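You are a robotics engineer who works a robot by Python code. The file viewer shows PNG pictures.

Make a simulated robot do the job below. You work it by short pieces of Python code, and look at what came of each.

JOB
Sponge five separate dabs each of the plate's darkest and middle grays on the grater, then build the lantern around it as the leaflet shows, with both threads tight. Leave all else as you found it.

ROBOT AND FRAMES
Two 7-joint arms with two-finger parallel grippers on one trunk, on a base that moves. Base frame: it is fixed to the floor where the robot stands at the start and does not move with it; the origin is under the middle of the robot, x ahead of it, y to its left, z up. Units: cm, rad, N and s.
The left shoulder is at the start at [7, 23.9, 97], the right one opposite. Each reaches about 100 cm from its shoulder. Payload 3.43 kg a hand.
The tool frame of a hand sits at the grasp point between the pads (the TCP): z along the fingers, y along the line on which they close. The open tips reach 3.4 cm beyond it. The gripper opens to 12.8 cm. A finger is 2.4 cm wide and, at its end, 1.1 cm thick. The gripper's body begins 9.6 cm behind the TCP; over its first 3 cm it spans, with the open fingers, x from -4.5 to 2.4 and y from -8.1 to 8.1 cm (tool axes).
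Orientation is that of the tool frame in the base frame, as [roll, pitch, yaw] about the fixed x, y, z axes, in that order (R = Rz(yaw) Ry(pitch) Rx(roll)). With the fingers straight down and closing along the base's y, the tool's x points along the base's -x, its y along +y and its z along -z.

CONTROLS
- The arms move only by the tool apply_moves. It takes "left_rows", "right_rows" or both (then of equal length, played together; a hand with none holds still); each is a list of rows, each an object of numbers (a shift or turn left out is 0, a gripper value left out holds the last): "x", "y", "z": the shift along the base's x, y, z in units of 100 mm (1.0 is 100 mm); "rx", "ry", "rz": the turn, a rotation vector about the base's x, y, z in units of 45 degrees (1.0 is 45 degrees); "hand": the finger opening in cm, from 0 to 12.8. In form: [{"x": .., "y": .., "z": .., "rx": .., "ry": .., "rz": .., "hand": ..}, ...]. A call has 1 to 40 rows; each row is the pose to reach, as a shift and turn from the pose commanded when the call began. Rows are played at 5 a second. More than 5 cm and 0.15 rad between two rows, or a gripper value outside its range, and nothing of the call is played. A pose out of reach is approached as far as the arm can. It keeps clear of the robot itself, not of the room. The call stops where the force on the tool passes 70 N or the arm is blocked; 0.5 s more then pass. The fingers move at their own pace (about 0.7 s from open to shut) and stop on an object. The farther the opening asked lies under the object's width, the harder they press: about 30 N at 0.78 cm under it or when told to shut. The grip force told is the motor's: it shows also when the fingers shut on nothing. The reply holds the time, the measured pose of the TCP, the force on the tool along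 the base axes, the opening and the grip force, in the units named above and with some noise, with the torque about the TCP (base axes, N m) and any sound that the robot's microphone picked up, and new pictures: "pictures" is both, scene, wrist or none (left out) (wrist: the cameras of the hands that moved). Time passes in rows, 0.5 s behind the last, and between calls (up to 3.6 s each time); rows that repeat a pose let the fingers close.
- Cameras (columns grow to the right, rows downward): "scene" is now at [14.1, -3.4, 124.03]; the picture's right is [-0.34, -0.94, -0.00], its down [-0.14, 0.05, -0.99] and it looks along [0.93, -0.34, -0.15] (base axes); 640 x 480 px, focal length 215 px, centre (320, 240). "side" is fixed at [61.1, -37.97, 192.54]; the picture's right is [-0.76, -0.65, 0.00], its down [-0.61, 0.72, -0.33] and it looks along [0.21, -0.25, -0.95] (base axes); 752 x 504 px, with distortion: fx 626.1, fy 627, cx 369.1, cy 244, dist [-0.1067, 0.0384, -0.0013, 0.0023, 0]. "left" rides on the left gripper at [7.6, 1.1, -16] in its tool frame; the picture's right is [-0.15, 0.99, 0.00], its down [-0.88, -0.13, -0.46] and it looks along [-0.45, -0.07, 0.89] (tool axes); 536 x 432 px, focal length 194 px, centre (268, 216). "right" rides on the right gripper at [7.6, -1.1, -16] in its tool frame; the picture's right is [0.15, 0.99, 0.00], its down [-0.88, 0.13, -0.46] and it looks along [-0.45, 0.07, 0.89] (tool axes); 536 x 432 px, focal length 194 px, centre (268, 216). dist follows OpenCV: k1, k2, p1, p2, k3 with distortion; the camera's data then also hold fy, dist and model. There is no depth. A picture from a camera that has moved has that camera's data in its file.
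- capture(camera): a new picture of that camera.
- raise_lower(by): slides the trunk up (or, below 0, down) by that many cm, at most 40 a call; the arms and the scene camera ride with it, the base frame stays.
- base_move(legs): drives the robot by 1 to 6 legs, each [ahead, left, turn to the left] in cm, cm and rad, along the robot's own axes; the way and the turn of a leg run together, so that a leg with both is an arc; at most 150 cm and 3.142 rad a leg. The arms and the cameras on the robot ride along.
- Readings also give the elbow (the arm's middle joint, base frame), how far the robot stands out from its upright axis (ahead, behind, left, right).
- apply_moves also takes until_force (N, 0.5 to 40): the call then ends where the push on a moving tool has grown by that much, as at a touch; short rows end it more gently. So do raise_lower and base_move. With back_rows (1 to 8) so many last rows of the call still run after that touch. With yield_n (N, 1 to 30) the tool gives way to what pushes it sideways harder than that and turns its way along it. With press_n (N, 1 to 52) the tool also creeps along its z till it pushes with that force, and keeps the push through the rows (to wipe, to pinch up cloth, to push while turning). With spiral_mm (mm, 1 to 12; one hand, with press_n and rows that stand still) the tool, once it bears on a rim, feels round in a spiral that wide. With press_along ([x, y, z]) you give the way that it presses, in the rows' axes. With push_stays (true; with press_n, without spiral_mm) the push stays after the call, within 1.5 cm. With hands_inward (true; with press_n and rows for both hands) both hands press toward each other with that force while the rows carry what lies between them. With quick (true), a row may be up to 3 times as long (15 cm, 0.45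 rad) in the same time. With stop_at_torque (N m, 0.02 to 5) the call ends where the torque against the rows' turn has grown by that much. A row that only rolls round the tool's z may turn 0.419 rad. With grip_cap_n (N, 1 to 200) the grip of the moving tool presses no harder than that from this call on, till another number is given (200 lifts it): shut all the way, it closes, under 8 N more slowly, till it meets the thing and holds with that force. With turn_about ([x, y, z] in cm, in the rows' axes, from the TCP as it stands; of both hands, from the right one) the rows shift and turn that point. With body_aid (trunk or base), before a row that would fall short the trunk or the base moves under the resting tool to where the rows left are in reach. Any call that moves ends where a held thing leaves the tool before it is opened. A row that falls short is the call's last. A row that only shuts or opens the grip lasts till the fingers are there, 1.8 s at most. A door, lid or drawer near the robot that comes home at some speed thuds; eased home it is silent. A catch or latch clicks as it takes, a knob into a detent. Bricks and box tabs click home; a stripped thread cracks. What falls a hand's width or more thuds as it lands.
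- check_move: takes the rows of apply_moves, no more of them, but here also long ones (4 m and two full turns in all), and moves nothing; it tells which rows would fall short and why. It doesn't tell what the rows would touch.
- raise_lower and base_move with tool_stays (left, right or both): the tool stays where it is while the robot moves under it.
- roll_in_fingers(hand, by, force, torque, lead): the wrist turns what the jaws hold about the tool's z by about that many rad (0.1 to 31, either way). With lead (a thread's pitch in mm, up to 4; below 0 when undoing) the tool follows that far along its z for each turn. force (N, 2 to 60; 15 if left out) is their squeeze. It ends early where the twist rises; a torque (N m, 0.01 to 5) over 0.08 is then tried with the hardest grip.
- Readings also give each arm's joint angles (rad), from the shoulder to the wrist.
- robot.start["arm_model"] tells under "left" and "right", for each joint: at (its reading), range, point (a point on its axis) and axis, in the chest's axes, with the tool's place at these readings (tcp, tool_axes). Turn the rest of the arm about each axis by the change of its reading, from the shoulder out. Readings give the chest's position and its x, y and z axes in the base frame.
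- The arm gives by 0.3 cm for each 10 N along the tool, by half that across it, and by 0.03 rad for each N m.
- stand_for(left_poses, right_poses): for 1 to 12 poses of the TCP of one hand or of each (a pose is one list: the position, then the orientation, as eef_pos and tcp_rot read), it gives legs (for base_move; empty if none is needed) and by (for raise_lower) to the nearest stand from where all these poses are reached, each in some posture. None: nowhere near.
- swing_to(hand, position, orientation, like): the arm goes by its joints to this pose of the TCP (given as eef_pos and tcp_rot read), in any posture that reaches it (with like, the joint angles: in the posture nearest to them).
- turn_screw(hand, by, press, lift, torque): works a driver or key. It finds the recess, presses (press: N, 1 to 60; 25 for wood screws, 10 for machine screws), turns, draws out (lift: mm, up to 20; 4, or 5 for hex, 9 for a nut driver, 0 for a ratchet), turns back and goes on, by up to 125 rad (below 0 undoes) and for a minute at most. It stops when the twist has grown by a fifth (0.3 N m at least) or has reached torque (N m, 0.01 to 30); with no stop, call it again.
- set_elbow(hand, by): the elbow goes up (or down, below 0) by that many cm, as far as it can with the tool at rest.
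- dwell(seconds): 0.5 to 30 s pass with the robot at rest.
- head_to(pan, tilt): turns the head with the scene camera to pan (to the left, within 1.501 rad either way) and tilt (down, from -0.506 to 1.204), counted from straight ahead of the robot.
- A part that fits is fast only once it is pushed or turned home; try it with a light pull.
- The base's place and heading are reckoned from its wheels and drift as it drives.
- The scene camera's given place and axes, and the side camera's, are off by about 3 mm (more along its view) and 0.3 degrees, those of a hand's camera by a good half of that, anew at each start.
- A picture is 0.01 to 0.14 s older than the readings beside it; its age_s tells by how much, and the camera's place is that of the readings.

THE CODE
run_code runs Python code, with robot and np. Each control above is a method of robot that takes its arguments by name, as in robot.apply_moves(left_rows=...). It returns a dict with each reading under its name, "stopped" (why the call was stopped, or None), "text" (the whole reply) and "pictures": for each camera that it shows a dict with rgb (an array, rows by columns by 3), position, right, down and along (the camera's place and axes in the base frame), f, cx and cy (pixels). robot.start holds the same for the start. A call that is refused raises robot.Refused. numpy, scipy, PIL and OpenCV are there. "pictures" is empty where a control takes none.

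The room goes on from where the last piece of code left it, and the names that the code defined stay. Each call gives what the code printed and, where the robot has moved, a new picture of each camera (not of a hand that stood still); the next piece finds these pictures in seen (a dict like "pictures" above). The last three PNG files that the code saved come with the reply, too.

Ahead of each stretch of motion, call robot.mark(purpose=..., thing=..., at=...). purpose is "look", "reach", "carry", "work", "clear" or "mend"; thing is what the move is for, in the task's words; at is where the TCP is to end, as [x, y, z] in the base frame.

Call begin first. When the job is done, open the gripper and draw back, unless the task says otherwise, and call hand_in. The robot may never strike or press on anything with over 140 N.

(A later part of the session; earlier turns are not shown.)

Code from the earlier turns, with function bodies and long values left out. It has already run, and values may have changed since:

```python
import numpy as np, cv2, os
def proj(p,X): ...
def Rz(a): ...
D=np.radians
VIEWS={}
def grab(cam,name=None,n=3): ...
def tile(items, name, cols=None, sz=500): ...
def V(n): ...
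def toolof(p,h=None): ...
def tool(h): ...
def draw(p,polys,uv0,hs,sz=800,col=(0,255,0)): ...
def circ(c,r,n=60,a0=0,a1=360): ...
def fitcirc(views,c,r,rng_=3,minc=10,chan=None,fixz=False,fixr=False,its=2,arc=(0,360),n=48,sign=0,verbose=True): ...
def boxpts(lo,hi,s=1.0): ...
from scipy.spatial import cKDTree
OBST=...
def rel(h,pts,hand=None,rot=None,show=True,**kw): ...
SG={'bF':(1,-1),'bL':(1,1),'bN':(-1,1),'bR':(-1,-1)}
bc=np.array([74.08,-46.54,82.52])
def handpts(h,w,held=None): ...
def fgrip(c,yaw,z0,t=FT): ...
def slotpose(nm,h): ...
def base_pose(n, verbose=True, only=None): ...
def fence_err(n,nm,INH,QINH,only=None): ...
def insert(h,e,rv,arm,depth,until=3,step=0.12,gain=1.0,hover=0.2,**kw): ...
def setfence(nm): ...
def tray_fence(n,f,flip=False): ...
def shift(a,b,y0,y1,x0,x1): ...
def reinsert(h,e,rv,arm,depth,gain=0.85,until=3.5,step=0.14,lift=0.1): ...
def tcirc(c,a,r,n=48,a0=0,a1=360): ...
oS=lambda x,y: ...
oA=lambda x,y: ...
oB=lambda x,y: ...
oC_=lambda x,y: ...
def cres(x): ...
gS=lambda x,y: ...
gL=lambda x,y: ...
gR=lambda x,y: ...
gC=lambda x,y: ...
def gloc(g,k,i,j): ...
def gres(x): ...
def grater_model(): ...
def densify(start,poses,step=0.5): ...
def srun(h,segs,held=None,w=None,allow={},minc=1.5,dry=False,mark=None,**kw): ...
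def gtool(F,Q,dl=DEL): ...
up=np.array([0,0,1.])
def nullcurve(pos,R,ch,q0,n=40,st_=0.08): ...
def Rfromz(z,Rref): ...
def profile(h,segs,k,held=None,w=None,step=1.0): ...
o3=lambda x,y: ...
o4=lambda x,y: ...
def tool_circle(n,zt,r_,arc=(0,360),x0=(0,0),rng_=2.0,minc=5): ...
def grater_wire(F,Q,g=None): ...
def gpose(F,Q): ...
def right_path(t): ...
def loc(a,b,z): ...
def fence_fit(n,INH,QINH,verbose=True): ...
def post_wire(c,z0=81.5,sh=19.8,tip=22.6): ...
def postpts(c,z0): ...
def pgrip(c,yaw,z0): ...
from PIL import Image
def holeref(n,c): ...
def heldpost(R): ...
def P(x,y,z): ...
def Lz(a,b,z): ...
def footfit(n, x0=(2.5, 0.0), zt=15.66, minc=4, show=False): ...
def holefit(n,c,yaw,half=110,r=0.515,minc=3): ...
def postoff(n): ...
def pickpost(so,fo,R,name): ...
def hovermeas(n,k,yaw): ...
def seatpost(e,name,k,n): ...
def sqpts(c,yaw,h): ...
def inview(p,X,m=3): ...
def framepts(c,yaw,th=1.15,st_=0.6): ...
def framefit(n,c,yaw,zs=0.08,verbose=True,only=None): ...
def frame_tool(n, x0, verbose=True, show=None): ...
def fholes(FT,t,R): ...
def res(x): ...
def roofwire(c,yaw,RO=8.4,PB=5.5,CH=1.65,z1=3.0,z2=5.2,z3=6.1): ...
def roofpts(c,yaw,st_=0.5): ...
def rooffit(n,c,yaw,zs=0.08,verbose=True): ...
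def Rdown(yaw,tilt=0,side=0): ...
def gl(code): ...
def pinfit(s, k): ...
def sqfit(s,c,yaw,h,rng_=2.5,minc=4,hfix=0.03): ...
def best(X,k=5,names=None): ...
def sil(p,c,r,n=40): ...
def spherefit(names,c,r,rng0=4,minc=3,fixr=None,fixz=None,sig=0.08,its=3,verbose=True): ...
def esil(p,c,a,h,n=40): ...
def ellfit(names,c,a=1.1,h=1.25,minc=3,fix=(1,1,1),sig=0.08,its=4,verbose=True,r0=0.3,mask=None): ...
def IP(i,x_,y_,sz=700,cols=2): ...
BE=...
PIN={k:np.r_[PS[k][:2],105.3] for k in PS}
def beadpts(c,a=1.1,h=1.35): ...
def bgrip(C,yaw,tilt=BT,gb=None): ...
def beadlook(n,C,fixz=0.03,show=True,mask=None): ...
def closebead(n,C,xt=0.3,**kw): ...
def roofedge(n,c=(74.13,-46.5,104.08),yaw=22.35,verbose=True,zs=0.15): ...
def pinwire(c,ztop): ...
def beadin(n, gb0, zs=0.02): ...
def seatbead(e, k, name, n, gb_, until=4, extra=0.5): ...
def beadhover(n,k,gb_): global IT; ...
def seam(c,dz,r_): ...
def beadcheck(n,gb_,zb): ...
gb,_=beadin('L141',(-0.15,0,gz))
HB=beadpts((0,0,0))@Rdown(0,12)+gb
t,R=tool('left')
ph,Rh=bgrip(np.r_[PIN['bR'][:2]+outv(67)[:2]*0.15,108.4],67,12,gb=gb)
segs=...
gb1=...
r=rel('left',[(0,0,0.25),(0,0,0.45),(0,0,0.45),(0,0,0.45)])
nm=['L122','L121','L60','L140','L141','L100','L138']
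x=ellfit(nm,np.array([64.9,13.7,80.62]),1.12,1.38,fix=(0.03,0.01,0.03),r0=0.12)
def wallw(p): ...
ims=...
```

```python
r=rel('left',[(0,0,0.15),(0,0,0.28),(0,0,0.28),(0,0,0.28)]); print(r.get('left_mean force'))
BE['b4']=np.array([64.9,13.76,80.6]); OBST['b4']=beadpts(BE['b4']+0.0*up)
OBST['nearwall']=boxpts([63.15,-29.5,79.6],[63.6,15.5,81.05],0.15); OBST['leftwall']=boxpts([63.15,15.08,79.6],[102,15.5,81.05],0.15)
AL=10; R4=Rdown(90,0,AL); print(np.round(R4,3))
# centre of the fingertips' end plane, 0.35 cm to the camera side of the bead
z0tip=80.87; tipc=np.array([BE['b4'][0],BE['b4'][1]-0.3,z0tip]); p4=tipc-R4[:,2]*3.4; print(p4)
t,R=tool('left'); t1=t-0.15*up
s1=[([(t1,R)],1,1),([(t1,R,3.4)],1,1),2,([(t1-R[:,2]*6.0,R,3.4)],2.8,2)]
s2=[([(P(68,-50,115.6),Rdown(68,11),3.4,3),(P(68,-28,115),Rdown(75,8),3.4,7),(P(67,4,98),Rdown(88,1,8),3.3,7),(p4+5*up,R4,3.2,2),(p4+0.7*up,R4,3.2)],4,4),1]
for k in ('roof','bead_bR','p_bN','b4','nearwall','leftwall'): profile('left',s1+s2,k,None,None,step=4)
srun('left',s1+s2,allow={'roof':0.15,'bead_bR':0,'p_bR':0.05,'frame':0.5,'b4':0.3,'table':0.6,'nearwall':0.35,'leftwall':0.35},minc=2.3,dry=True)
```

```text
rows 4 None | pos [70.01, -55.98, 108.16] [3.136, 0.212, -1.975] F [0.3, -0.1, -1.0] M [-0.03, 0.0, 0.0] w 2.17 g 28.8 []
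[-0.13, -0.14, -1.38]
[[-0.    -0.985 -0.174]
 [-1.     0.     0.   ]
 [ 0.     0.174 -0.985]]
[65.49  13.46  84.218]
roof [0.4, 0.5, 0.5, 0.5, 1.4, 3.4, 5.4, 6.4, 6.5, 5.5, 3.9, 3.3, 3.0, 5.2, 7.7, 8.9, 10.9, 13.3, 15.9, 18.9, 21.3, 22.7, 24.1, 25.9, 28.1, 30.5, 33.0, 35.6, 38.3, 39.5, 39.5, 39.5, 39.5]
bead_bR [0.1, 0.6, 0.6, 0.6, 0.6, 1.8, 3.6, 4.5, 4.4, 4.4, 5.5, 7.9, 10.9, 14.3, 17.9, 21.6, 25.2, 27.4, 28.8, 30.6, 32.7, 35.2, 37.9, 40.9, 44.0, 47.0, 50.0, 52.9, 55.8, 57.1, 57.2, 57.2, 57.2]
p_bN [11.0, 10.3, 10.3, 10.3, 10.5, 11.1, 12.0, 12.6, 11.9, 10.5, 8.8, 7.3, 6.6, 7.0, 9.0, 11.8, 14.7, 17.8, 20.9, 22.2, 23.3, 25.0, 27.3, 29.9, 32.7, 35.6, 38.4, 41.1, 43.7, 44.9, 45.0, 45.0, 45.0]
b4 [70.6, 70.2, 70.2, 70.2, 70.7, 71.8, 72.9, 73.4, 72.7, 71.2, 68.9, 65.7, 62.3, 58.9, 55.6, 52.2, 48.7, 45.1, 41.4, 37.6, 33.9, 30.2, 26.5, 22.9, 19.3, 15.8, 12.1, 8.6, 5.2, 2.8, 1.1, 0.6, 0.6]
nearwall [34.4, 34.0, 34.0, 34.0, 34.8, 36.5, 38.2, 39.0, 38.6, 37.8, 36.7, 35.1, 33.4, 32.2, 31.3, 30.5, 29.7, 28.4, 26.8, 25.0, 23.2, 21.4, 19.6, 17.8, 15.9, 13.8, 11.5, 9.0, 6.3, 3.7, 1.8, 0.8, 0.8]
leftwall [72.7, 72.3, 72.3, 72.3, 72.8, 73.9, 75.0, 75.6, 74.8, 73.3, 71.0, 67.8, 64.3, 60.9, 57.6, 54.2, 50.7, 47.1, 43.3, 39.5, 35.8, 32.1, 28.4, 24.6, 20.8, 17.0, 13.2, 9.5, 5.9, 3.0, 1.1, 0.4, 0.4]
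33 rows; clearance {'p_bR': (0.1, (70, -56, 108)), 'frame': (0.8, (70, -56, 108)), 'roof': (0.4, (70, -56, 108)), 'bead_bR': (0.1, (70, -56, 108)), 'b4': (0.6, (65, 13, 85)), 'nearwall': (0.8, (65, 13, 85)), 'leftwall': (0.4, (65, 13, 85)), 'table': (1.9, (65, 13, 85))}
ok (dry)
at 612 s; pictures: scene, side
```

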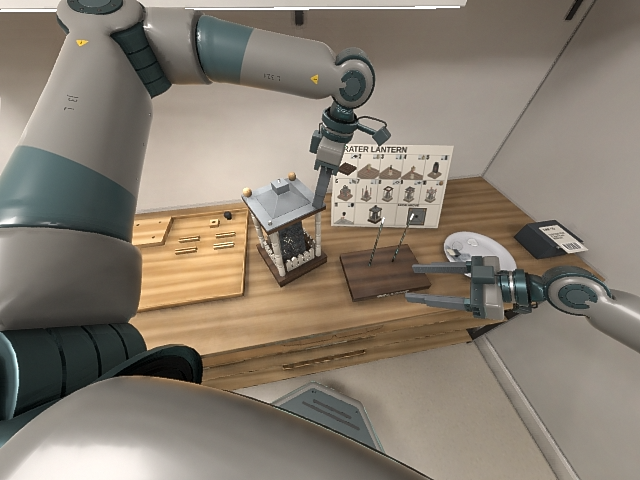

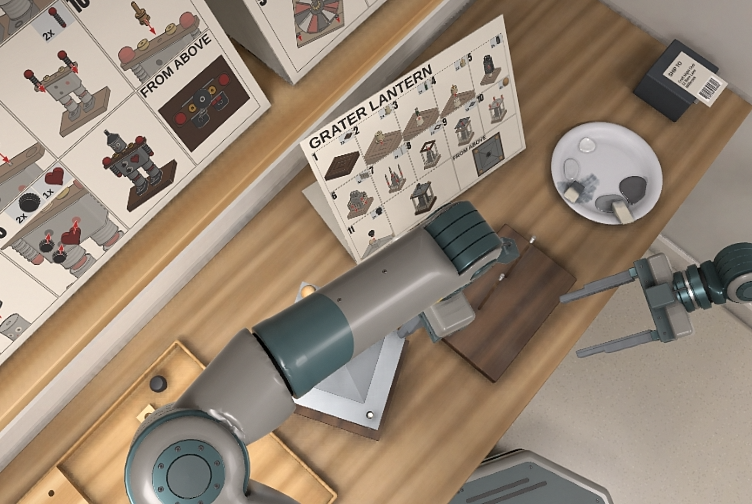

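```python
s2=[([(P(68,-50,115.6),Rdown(68,11),3.4,3),(P(68,-28,115),Rdown(75,8),3.4,7),(P(67,4,98),Rdown(88,1,8),3.4,7),(p4+5*up,R4,3.4,2),(p4+1.05*up,R4,3.4)],4,5),1]
r=srun('left',s1,allow={'roof':0.15,'bead_bR':0,'p_bR':0.05,'frame':0.5},minc=2.3,mark=('clear','third bead'))
if r: r=srun('left',s2,allow={'b4':0.5,'table':0.6,'nearwall':0.5,'leftwall':0.45},minc=2.3,mark=('reach','fourth bead'))
if r:
    grab('left','L144',n=6); grab('side','S144',n=6); grab('scene','C144',n=6); C=beadlook('L144',BE['b4']); t,R=toolof(VIEWS['L144']); p=V('L144')
    print('tip centre',t+R[:,2]*3.4,'bead',C)
    print('roof from above',sqfit(V('S144'),(74.1,-46.5,104.08),22.3,8.41))
    Image.fromarray(tile([(V('S144'),proj(V('S144'),bc+21*up),90),(V('C144'),proj(V('C144'),bc+14*up),60)],None,2,600)).save('b.png')
```

```text
8 rows; clearance {'p_bR': (0.1, (70, -56, 108)), 'frame': (0.8, (70, -56, 108)), 'roof': (0.4, (70, -56, 108)), 'bead_bR': (0.1, (70, -56, 108))}
None [69.41, -57.31, 114.01] [3.136, 0.214, -1.976] F [0.4, -0.1, -0.7] w 3.36 q [2.075, 0.517, -1.796, 1.817, -1.175, 1.714, -0.178] elb [71.89, -28.06, 138.02] []
26 rows; clearance {'roof': (3.0, (68, -45, 115)), 'b4': (0.8, (65, 13, 85)), 'nearwall': (1.2, (65, 13, 85)), 'leftwall': (0.6, (65, 13, 85)), 'table': (2.2, (65, 13, 85))}
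None [65.65, 13.5, 85.12] [2.971, -0.005, -1.568] F [0.4, -0.4, 0.0] w 3.36 q [1.478, 2.089, -1.845, 1.749, -1.546, 1.379, -1.361] elb [37.92, 17.14, 120.48] []
[64.706 13.795 80.598  1.09   1.38 ] [34] 0.013
bead in tool [-0.371  0.137  4.681] tool [65.64  13.445 85.188]
tip centre [65.06  13.43  81.838] bead [64.706 13.795 80.598]
roof from above (array([ 74.177, -46.508,  22.426,   8.419]), [24, 24, 24, 24])
at 621 s; pictures: scene, left, side, a.png, b.png
```

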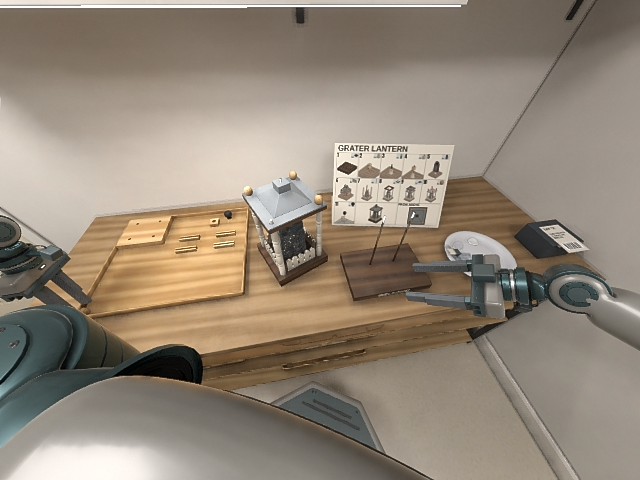

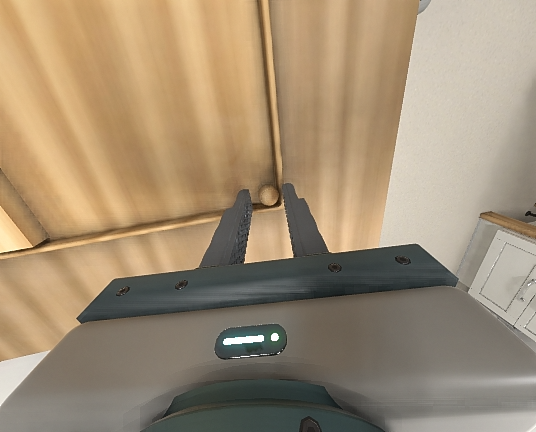

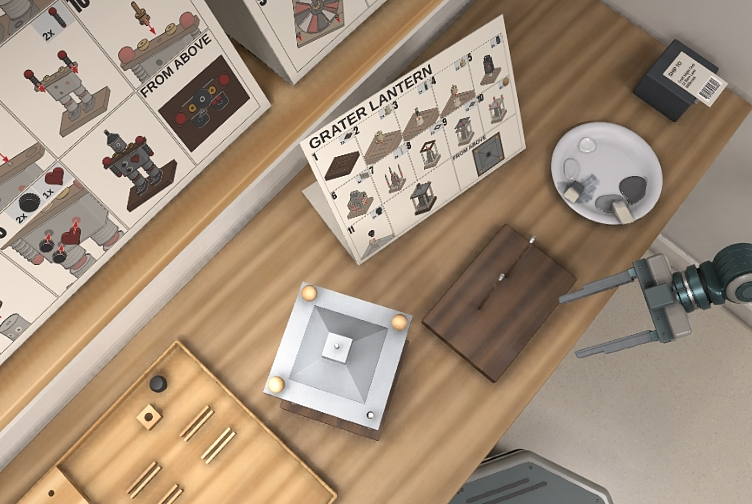

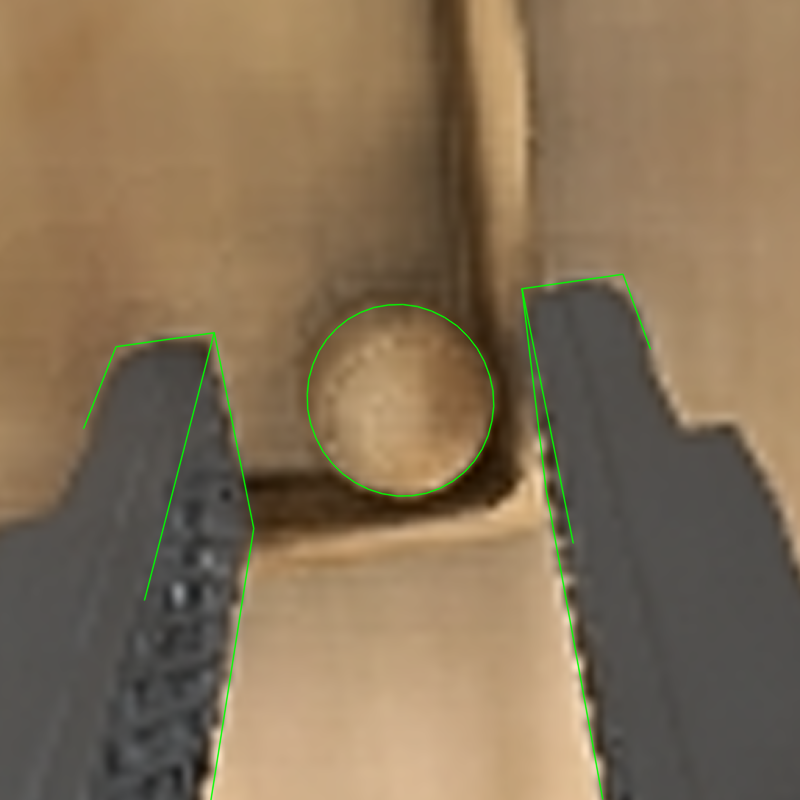

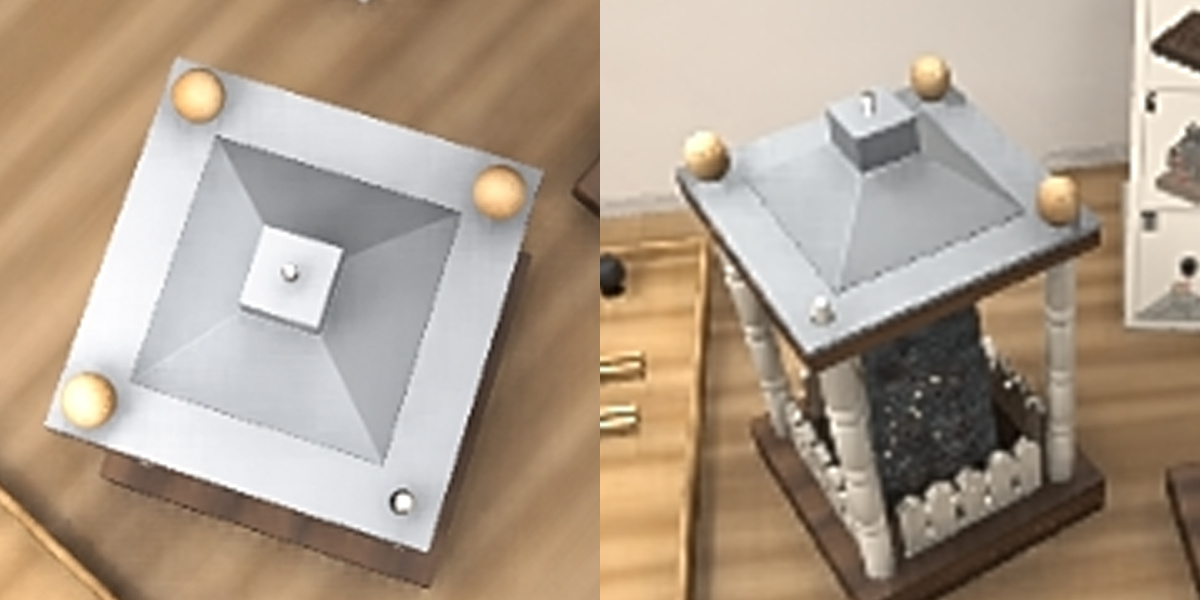

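```python
zb=tool('left')[0][2]; d=np.array([-0.29,0.0,0])
robot.mark(purpose='reach',thing='fourth bead',at=[65.35,13.5,84.15])
zs=[-0.15,-0.45,-0.65,-0.8,-0.92,-1.04,-1.16,-1.28,-1.4]
r=rel('left',[d+z_*up for z_ in zs],hand=[3.0]*len(zs),until_force=2.5); print(r['stopped'])
grab('left','L145',n=6); C=beadlook('L145',BE['b4']); t,R=toolof(VIEWS['L145']); print('tip centre',t+R[:,2]*3.4,'bead',C,'down',zb-t[2])
```

```text
rows 9 stopped in row 9 (left hand): the force  | pos [65.21, 13.43, 84.19] [2.965, -0.006, -1.567] F [-0.2, 0.1, 0.8] M [0.0, 0.0, -0.01] w 2.98 g 0.1 []
stopped in row 9 (left hand): the force on the tool changed by as much as was asked; the commanded pose now lies on the row's line, as far along as the tool got
[64.798 13.838 80.599  1.096  1.38 ] [32] 0.016
bead in tool [-0.383 -0.219  3.802] tool [65.241 13.475 84.383]
tip centre [64.653 13.457 81.035] bead [64.798 13.838 80.599] down 0.8050561002572039
at 623 s; pictures: scene, left, side, a.png
```

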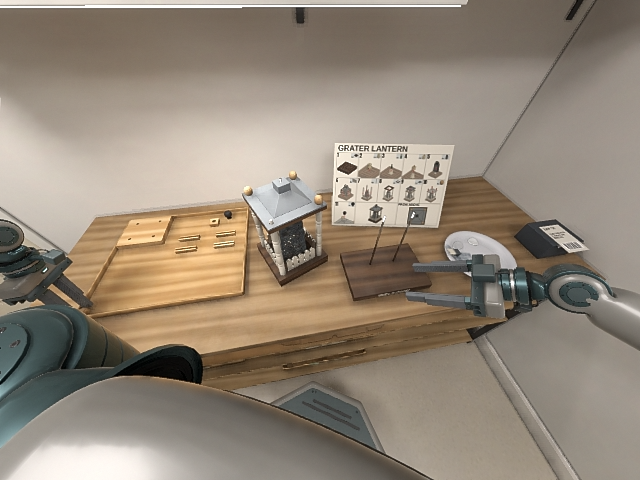

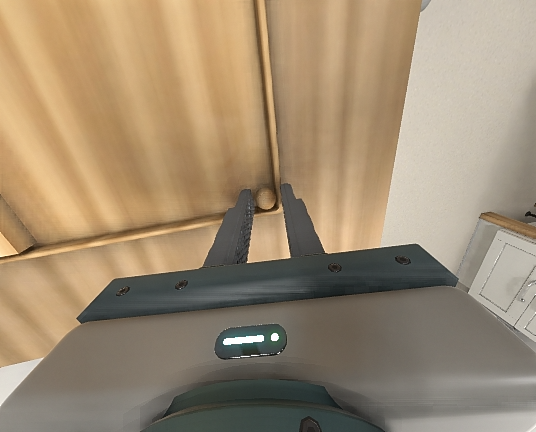

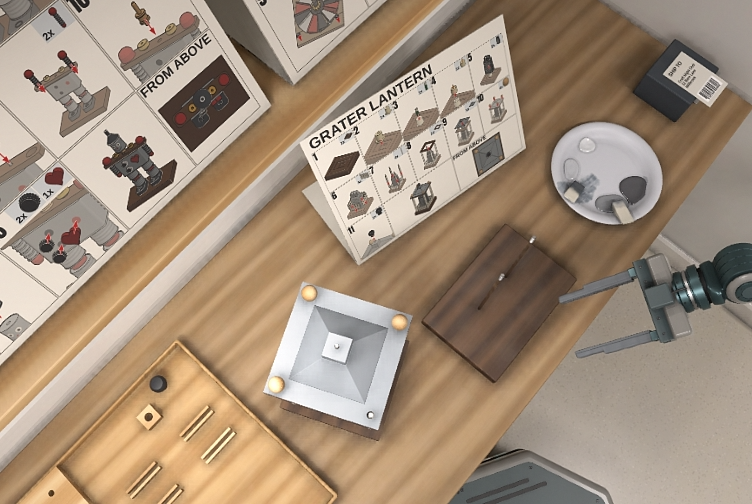

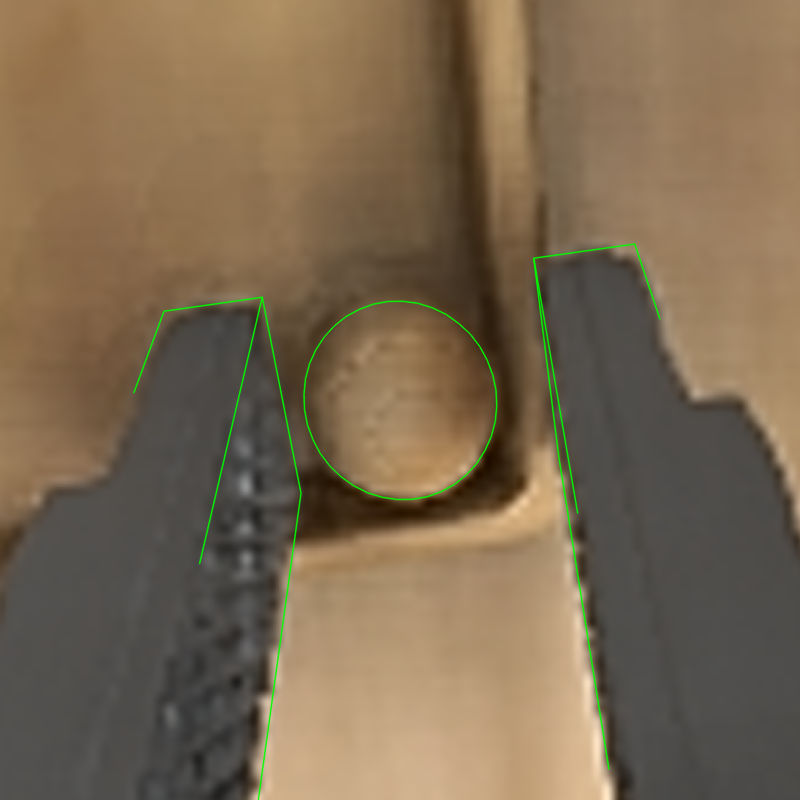

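```python
d=np.array([0.14,0,0.07])
r=rel('left',[d*[0.5,1,1],d,d,d,d,d,d,d],hand=[3.0,3.0,2.6,2.0,1.0,1.0,1.0,1.0],grip_cap_n=18)
grab('left','L146',n=6); C2=beadlook('L146',C); t,R=toolof(VIEWS['L146']); print('tip centre',t+R[:,2]*3.4,'bead',C2)
```

```text
rows 8 None | pos [65.36, 13.39, 84.48] [2.964, -0.006, -1.567] F [-0.7, 0.0, -0.6] M [-0.01, -0.04, -0.04] w 2.07 g 16.8 []
[64.771 13.74  80.599  1.099  1.383] [34] 0.017
bead in tool [-0.365 -0.027  3.786] tool [65.407 13.391 84.334]
tip centre [64.813 13.376 80.986] bead [64.771 13.74  80.599]
at 625 s; pictures: scene, left, side, a.png
```

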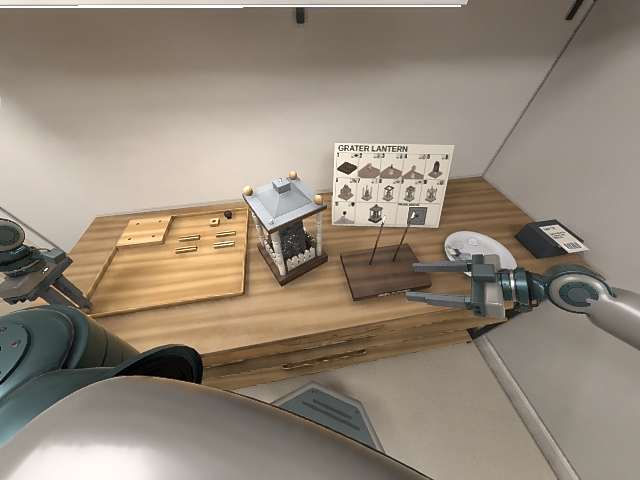

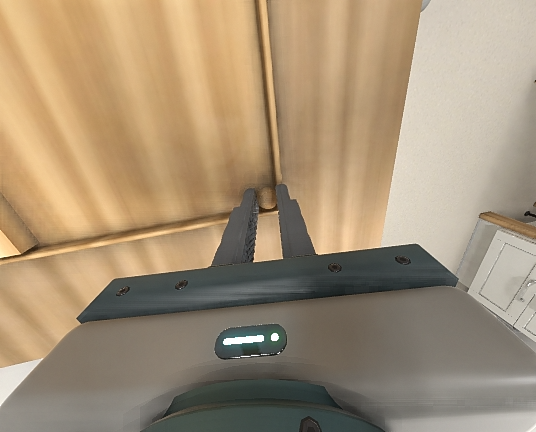

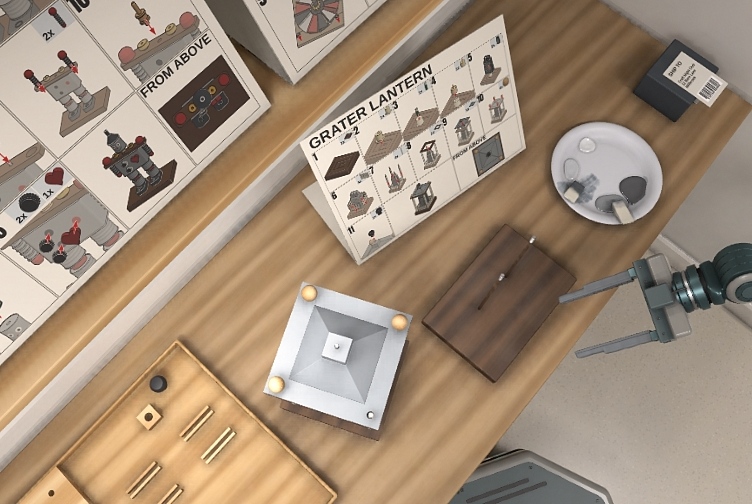

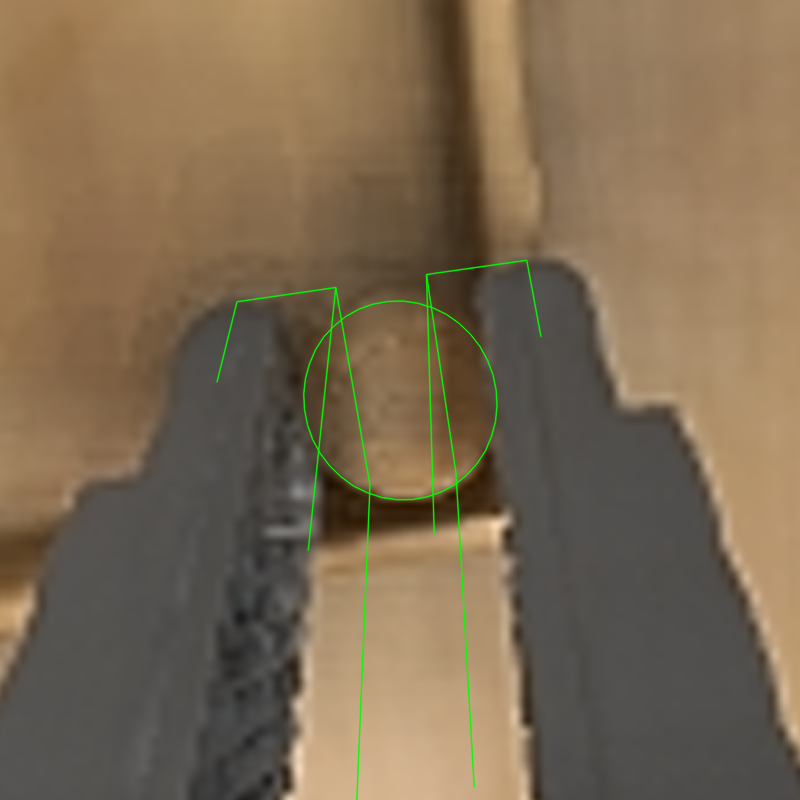

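```python
robot.mark(purpose='carry',thing='fourth bead',at=[67.4,10.4,84.9])
r=rel('left',[(0.02,-0.02,0.2),(0.25,-0.3,0.42),(1.0,-1.4,0.5),(1.7,-2.5,0.5),(2,-3,0.5)])
grab('left','L147',n=6); t,R=toolof(VIEWS['L147']); gb4=R.T@(np.zeros(3)); t6,R6=toolof(VIEWS['L146']); gb4=R6.T@(C2-t6)
C3=beadlook('L147',t+R@gb4)
Image.fromarray(tile([(V(n),proj(V('L146'),C2),20) for n in ('L146','L147')],None,2,600)).save('b.png')
```

```text
rows 5 None | pos [67.35, 10.4, 84.92] [2.964, -0.006, -1.567] F [-0.4, -0.2, 0.2] M [0.0, 0.01, 0.02] w 2.07 g 16.5 []
[66.787 10.789 81.13   1.103  1.385] [34] 0.013
bead in tool [-0.351 -0.048  3.78 ] tool [67.404 10.453 84.86 ]
at 626 s; pictures: scene, left, side, a.png, b.png
```

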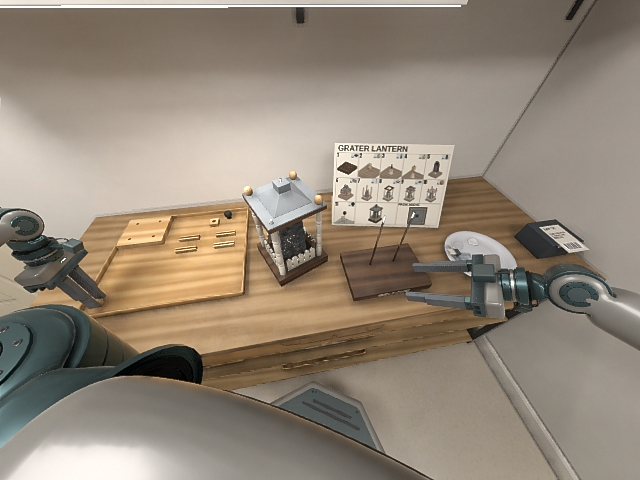

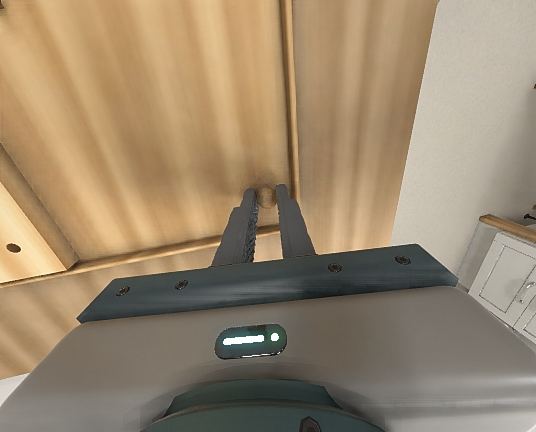

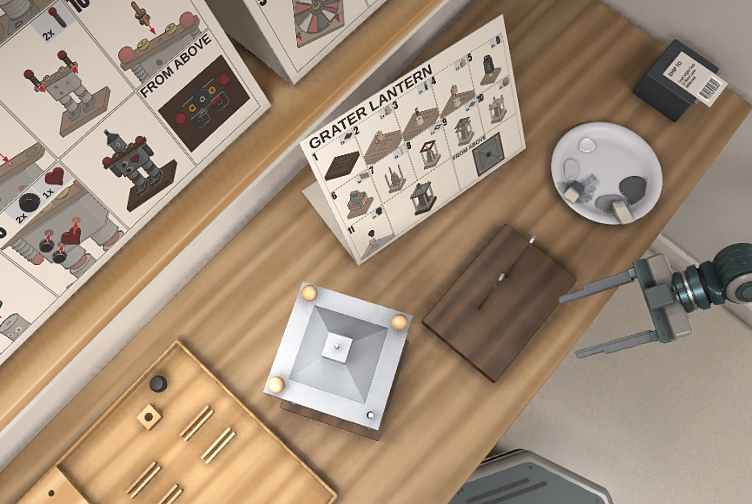

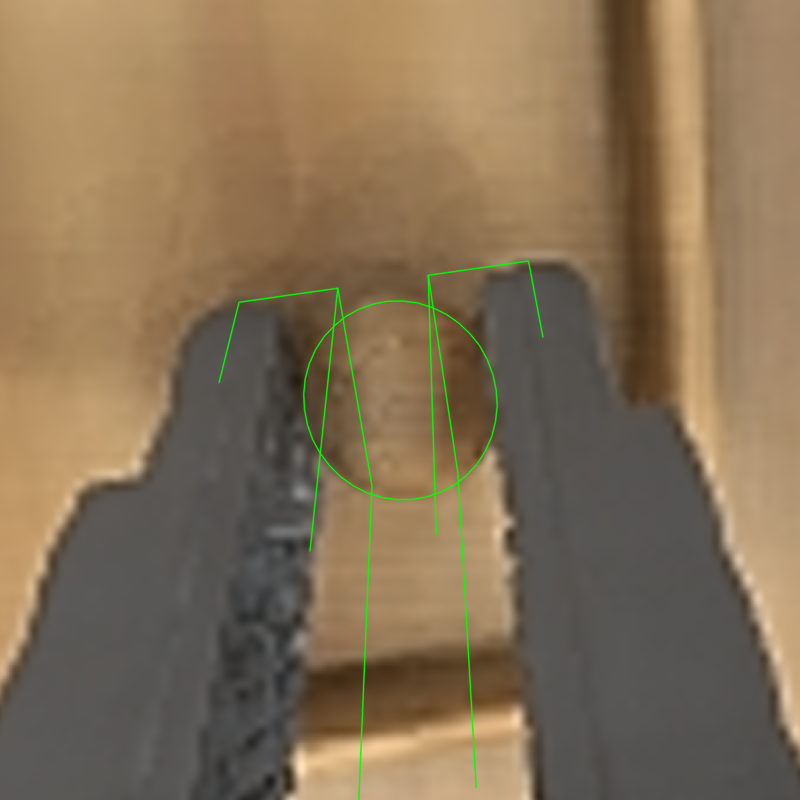

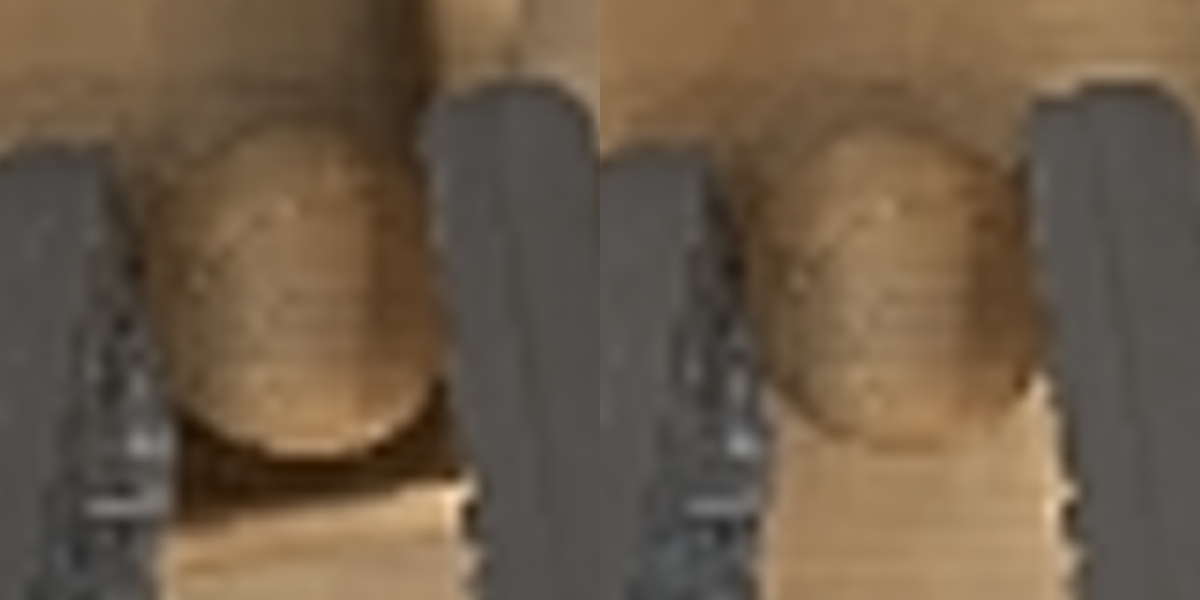

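```python
OBST.pop('b4',None); gb4=np.array([-0.36,-0.035,3.79]); HB=beadpts((0,0,0))@R4+gb4
t,R=tool('left'); Rh=Rdown(112,0,AL); ph=np.r_[PIN['bN'][:2]+P(0.02,-0.08,0)[:2],108.8]-Rh@gb4; print(ph)
segs=[([(P(68.5,5,91),Rdown(92,0,AL),None,4),(P(68.5,-18,106),Rdown(103,0,AL),None,8),(P(66.6,-32,113.6),Rdown(110,0,AL),None,4),(ph+P(0,2,0.7),Rh,None,1.5),(ph,Rh)],3.3,5),1]
for k in ('roof','bead_bL','p_bN'): profile('left',segs,k,HB,2.1,step=4)
tr_=cKDTree(roofpts((74.17,-46.5,104.08),22.4,0.15)); print('seated',[round(float(tr_.query(handpts('left',w_)@Rh.T+ph-3.7*up)[0].min()),2) for w_ in (2.1,3.4)])
r=srun('left',segs,HB,2.1,allow={'table':0.3,'nearwall':1,'leftwall':1,'p_bN':1.5},minc=2.5,mark=('carry','fourth bead'))
if r: grab('left','L148',n=6); grab('side','S148',n=6); xr,gb1,c,Hk=beadhover('L148','bN',gb4)
```

```text
[ 65.917 -42.983 112.538]
roof [35.8, 34.9, 33.6, 31.9, 29.5, 27.1, 24.9, 22.9, 21.2, 19.9, 19.1, 18.7, 18.2, 15.7, 13.4, 11.2, 9.5, 7.8, 5.7, 4.5, 4.2, 3.8, 3.6, 3.6]
bead_bL [36.6, 35.7, 34.4, 32.7, 30.3, 27.8, 25.4, 23.2, 21.3, 19.7, 18.5, 17.7, 17.4, 16.3, 14.1, 12.2, 10.9, 10.0, 9.6, 9.9, 10.5, 10.8, 11.0, 11.0]
p_bN [41.6, 40.7, 39.4, 37.7, 35.5, 33.1, 30.7, 28.5, 26.4, 24.7, 23.3, 22.2, 21.6, 18.9, 16.3, 13.6, 11.2, 8.8, 6.3, 4.2, 3.0, 2.5, 2.3, 2.3]
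seated [0.64, 0.54]
24 rows; clearance {'nearwall': (1.6, (67, 10, 85)), 'leftwall': (3.4, (67, 10, 85)), 'table': (1.0, (67, 10, 85)), 'roof': (3.6, (66, -43, 113)), 'p_bN': (2.3, (66, -43, 113))}
None [65.83, -43.3, 112.54] [2.973, 0.007, -1.19] F [-0.7, 0.8, 0.3] w 2.07 q [1.707, 0.99, -1.232, 2.149, -1.103, 1.806, 0.637] elb [72.7, -10.21, 123.87] []
L148 roof [ 74.014 -46.507 104.13   22.438] [26, 30, 27, 18, 12, 12, 12, 12] 0.1
bead in tool [-0.272 -0.032  3.79 ] h 1.65 25
hole-bead [-0.016  0.352 -4.631] tip-bead [0.072 0.379]
at 632 s; pictures: scene, left, side, a.png
```

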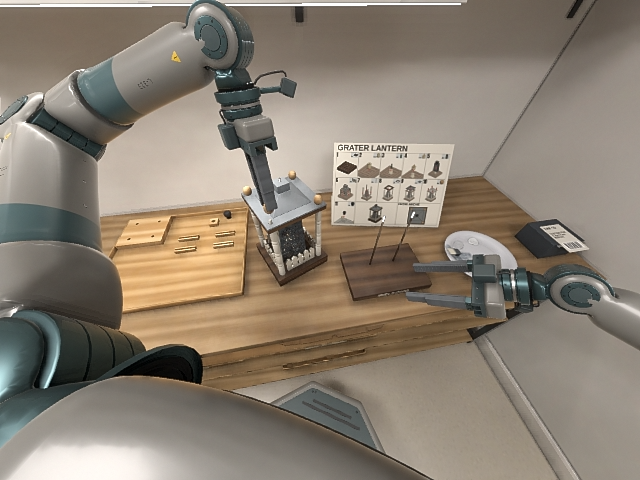

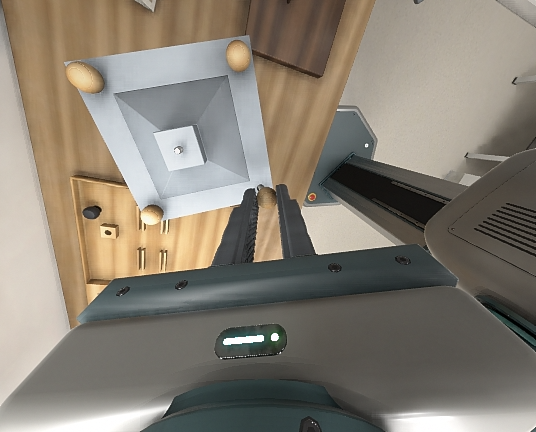

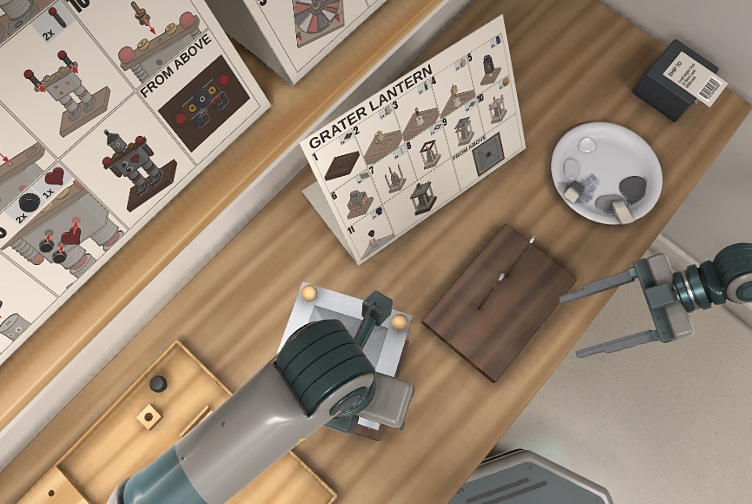

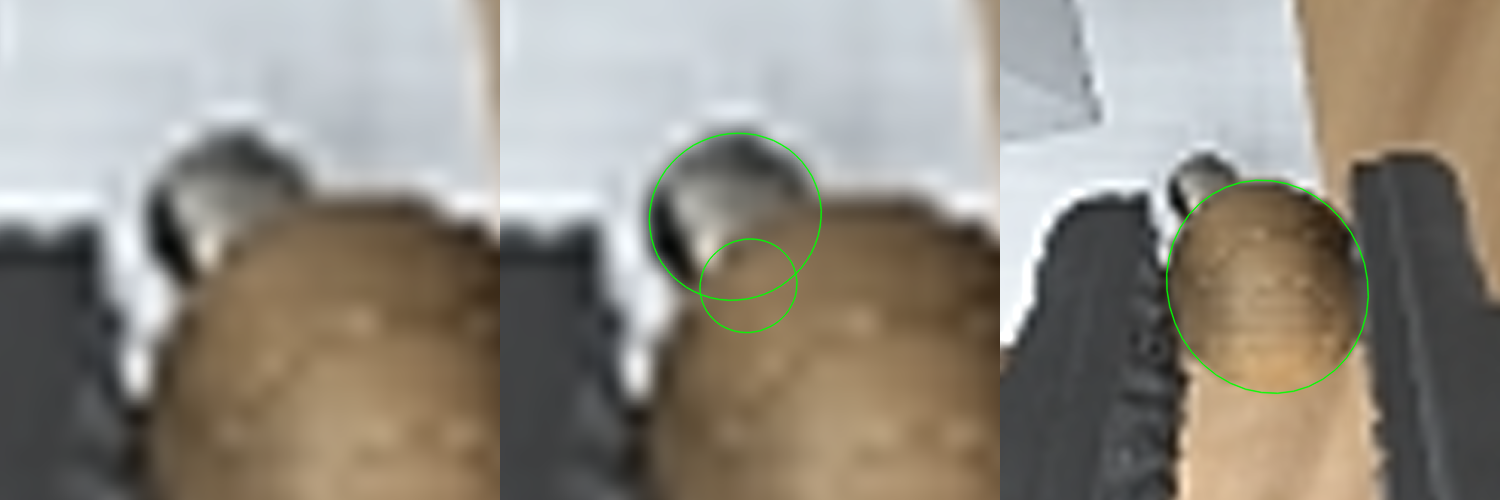

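```python
t,R=toolof(VIEWS['L148']); p=V('L148')
x_=ellfit(['L148'],t+R@gb4,1.12,1.38,fix=(0.005,0.005,0.01),sig=1e-4,r0=0.12); print(R.T@(x_[:3]-t),'hole-bead',Hk-x_[:3],Hk-(t+R@gb4))
s0=V('S144'); xs,_=sqfit(s0,(74.1,-46.5,104.08),22.3,8.41); Hs=np.r_[xs[:2],104.08]+Rz(D(xs[2]))@np.array([-6.811,6.811,0]); tp=fitcirc([s0],Hs+1.15*up,0.28,rng_=1.2,minc=2,fixz=True,verbose=False); print('pin tip - hole',tp[:2]-Hs[:2],tp[3])
for k in ('bR','bF','bL'):
    Hq=xr[:3]+Rz(D(xr[3]))@np.array([SG[k][0]*6.811,SG[k][1]*6.811,0]); y_=ellfit(['L148'],Hq+1.0*up,1.12,1.38,fix=(0.001,0.02,0.05),sig=1e-4,r0=0.2,verbose=False); print(k,'seated bead - hole',y_[:2]-Hq[:2],y_[3:5])
Image.fromarray(np.hstack([draw(s0,[circ(Hs,0.5),circ(tp[:3],tp[3])],proj(s0,Hs),8,500),tile([(s0,proj(s0,Hs),8)],None,1,500),draw(p,[esil(p,x_[:3],1.12,1.38)],proj(p,x_[:3]),18,500)])).save('a.png')
```

```text
[ 65.105 -43.149 108.762   1.147   1.381] [31] 0.024
[-0.297 -0.009  3.794] hole-bead [ 0.014  0.338 -4.631] [ 0.013  0.269 -4.631]
pin tip - hole [-0.074 -0.006] 0.2993475295229744
bR seated bead - hole [-0.043  0.027] [1.078 1.39 ]
bF seated bead - hole [-0.082 -0.057] [1.162 1.506]
bL seated bead - hole [-0.028  0.118] [1.149 1.536]
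at 632 s; pictures: a.png
```

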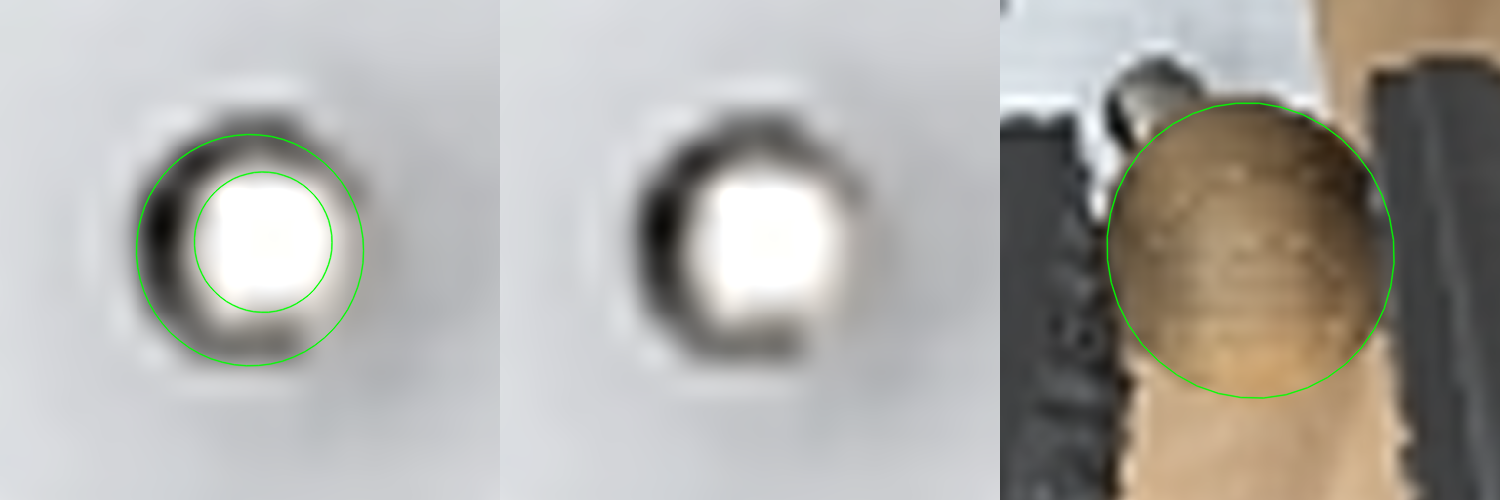

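```python
r=seatbead((-0.055,0.285,4.75),'bN','fourth bead','L149',gb4,until=6,extra=0.45)
```

```text
rows 14 stopped in row 14 (left hand): the force | pos [65.78, -42.72, 109.01] [2.97, 0.005, -1.191] F [0.3, -0.8, -0.4] M [-0.02, 0.04, -0.02] w 2.07 g 16.1 ['heard: snap']
L149 roof [ 74.166 -46.486 104.209  22.178] [28, 28, 24, 19, 12, 12, 12, 12] 0.11
bead in tool [-0.26  -0.027  3.79 ] h 1.71 23
down 3.47 of 3.6 bead centre over roof 1.08 [ 65.208 -42.711 105.289]
at 636 s; pictures: scene, left, side, a.png
```

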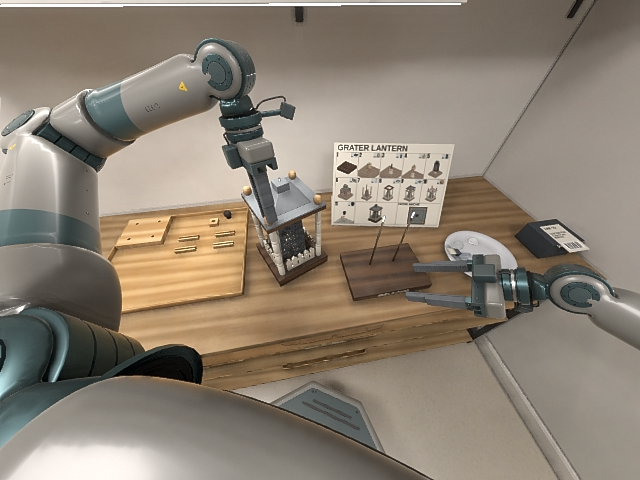

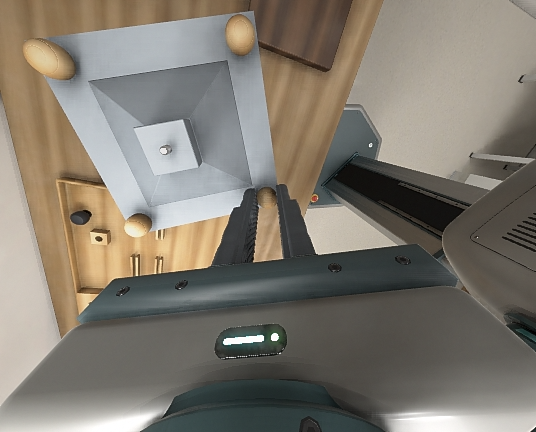

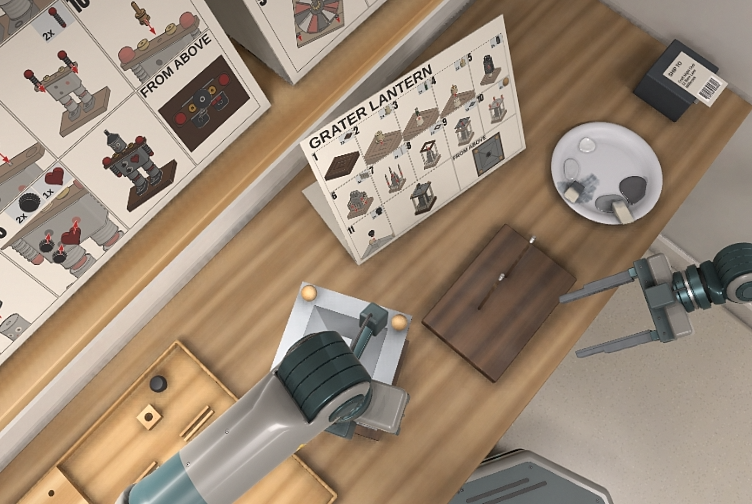

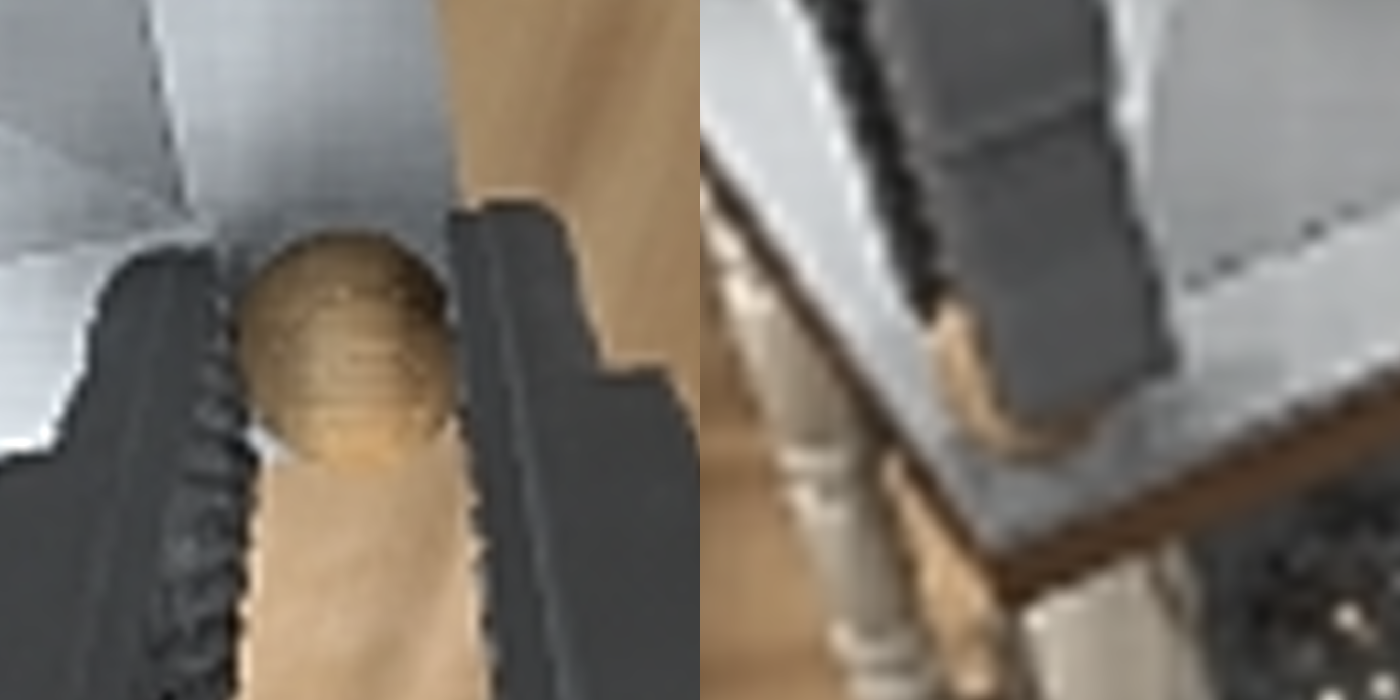

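```python
r=rel('left',[(0,0,0.15),(0,0,0.28),(0,0,0.28),(0,0,0.28)]); print(r.get('left_mean force'))
OBST['bead_bN']=beadpts(np.r_[PIN['bN'][:2],105.2])
KN=np.array([98.1,-23.8,81.5]); IT=[]
for n in ('L96','L135','L130','L109','L117','L110'):
    p=V(n); IT.append((p,proj(p,KN),3.0*194/((KN-p['position'])@p['along']))); print(n,np.round(p['position'],1))
tile(IT,'a.png',3,500);
```

```text
rows 4 None | pos [65.91, -42.75, 109.04] [2.972, 0.008, -1.191] F [0.3, -0.1, -2.1] M [0.03, 0.01, 0.0] w 2.07 g 16.6 []
[-0.19, 0.18, -2.0]
L96 [100.  -24.6  99.8]
L135 [ 87.8 -14.4  96.9]
L130 [86.8 -5.4 96.8]
L109 [ 89.4   0.1 112. ]
L117 [ 89.8   7.9 111.7]
L110 [ 89.8  -0.1 116.8]
at 637 s; pictures: scene, side, a.png
```

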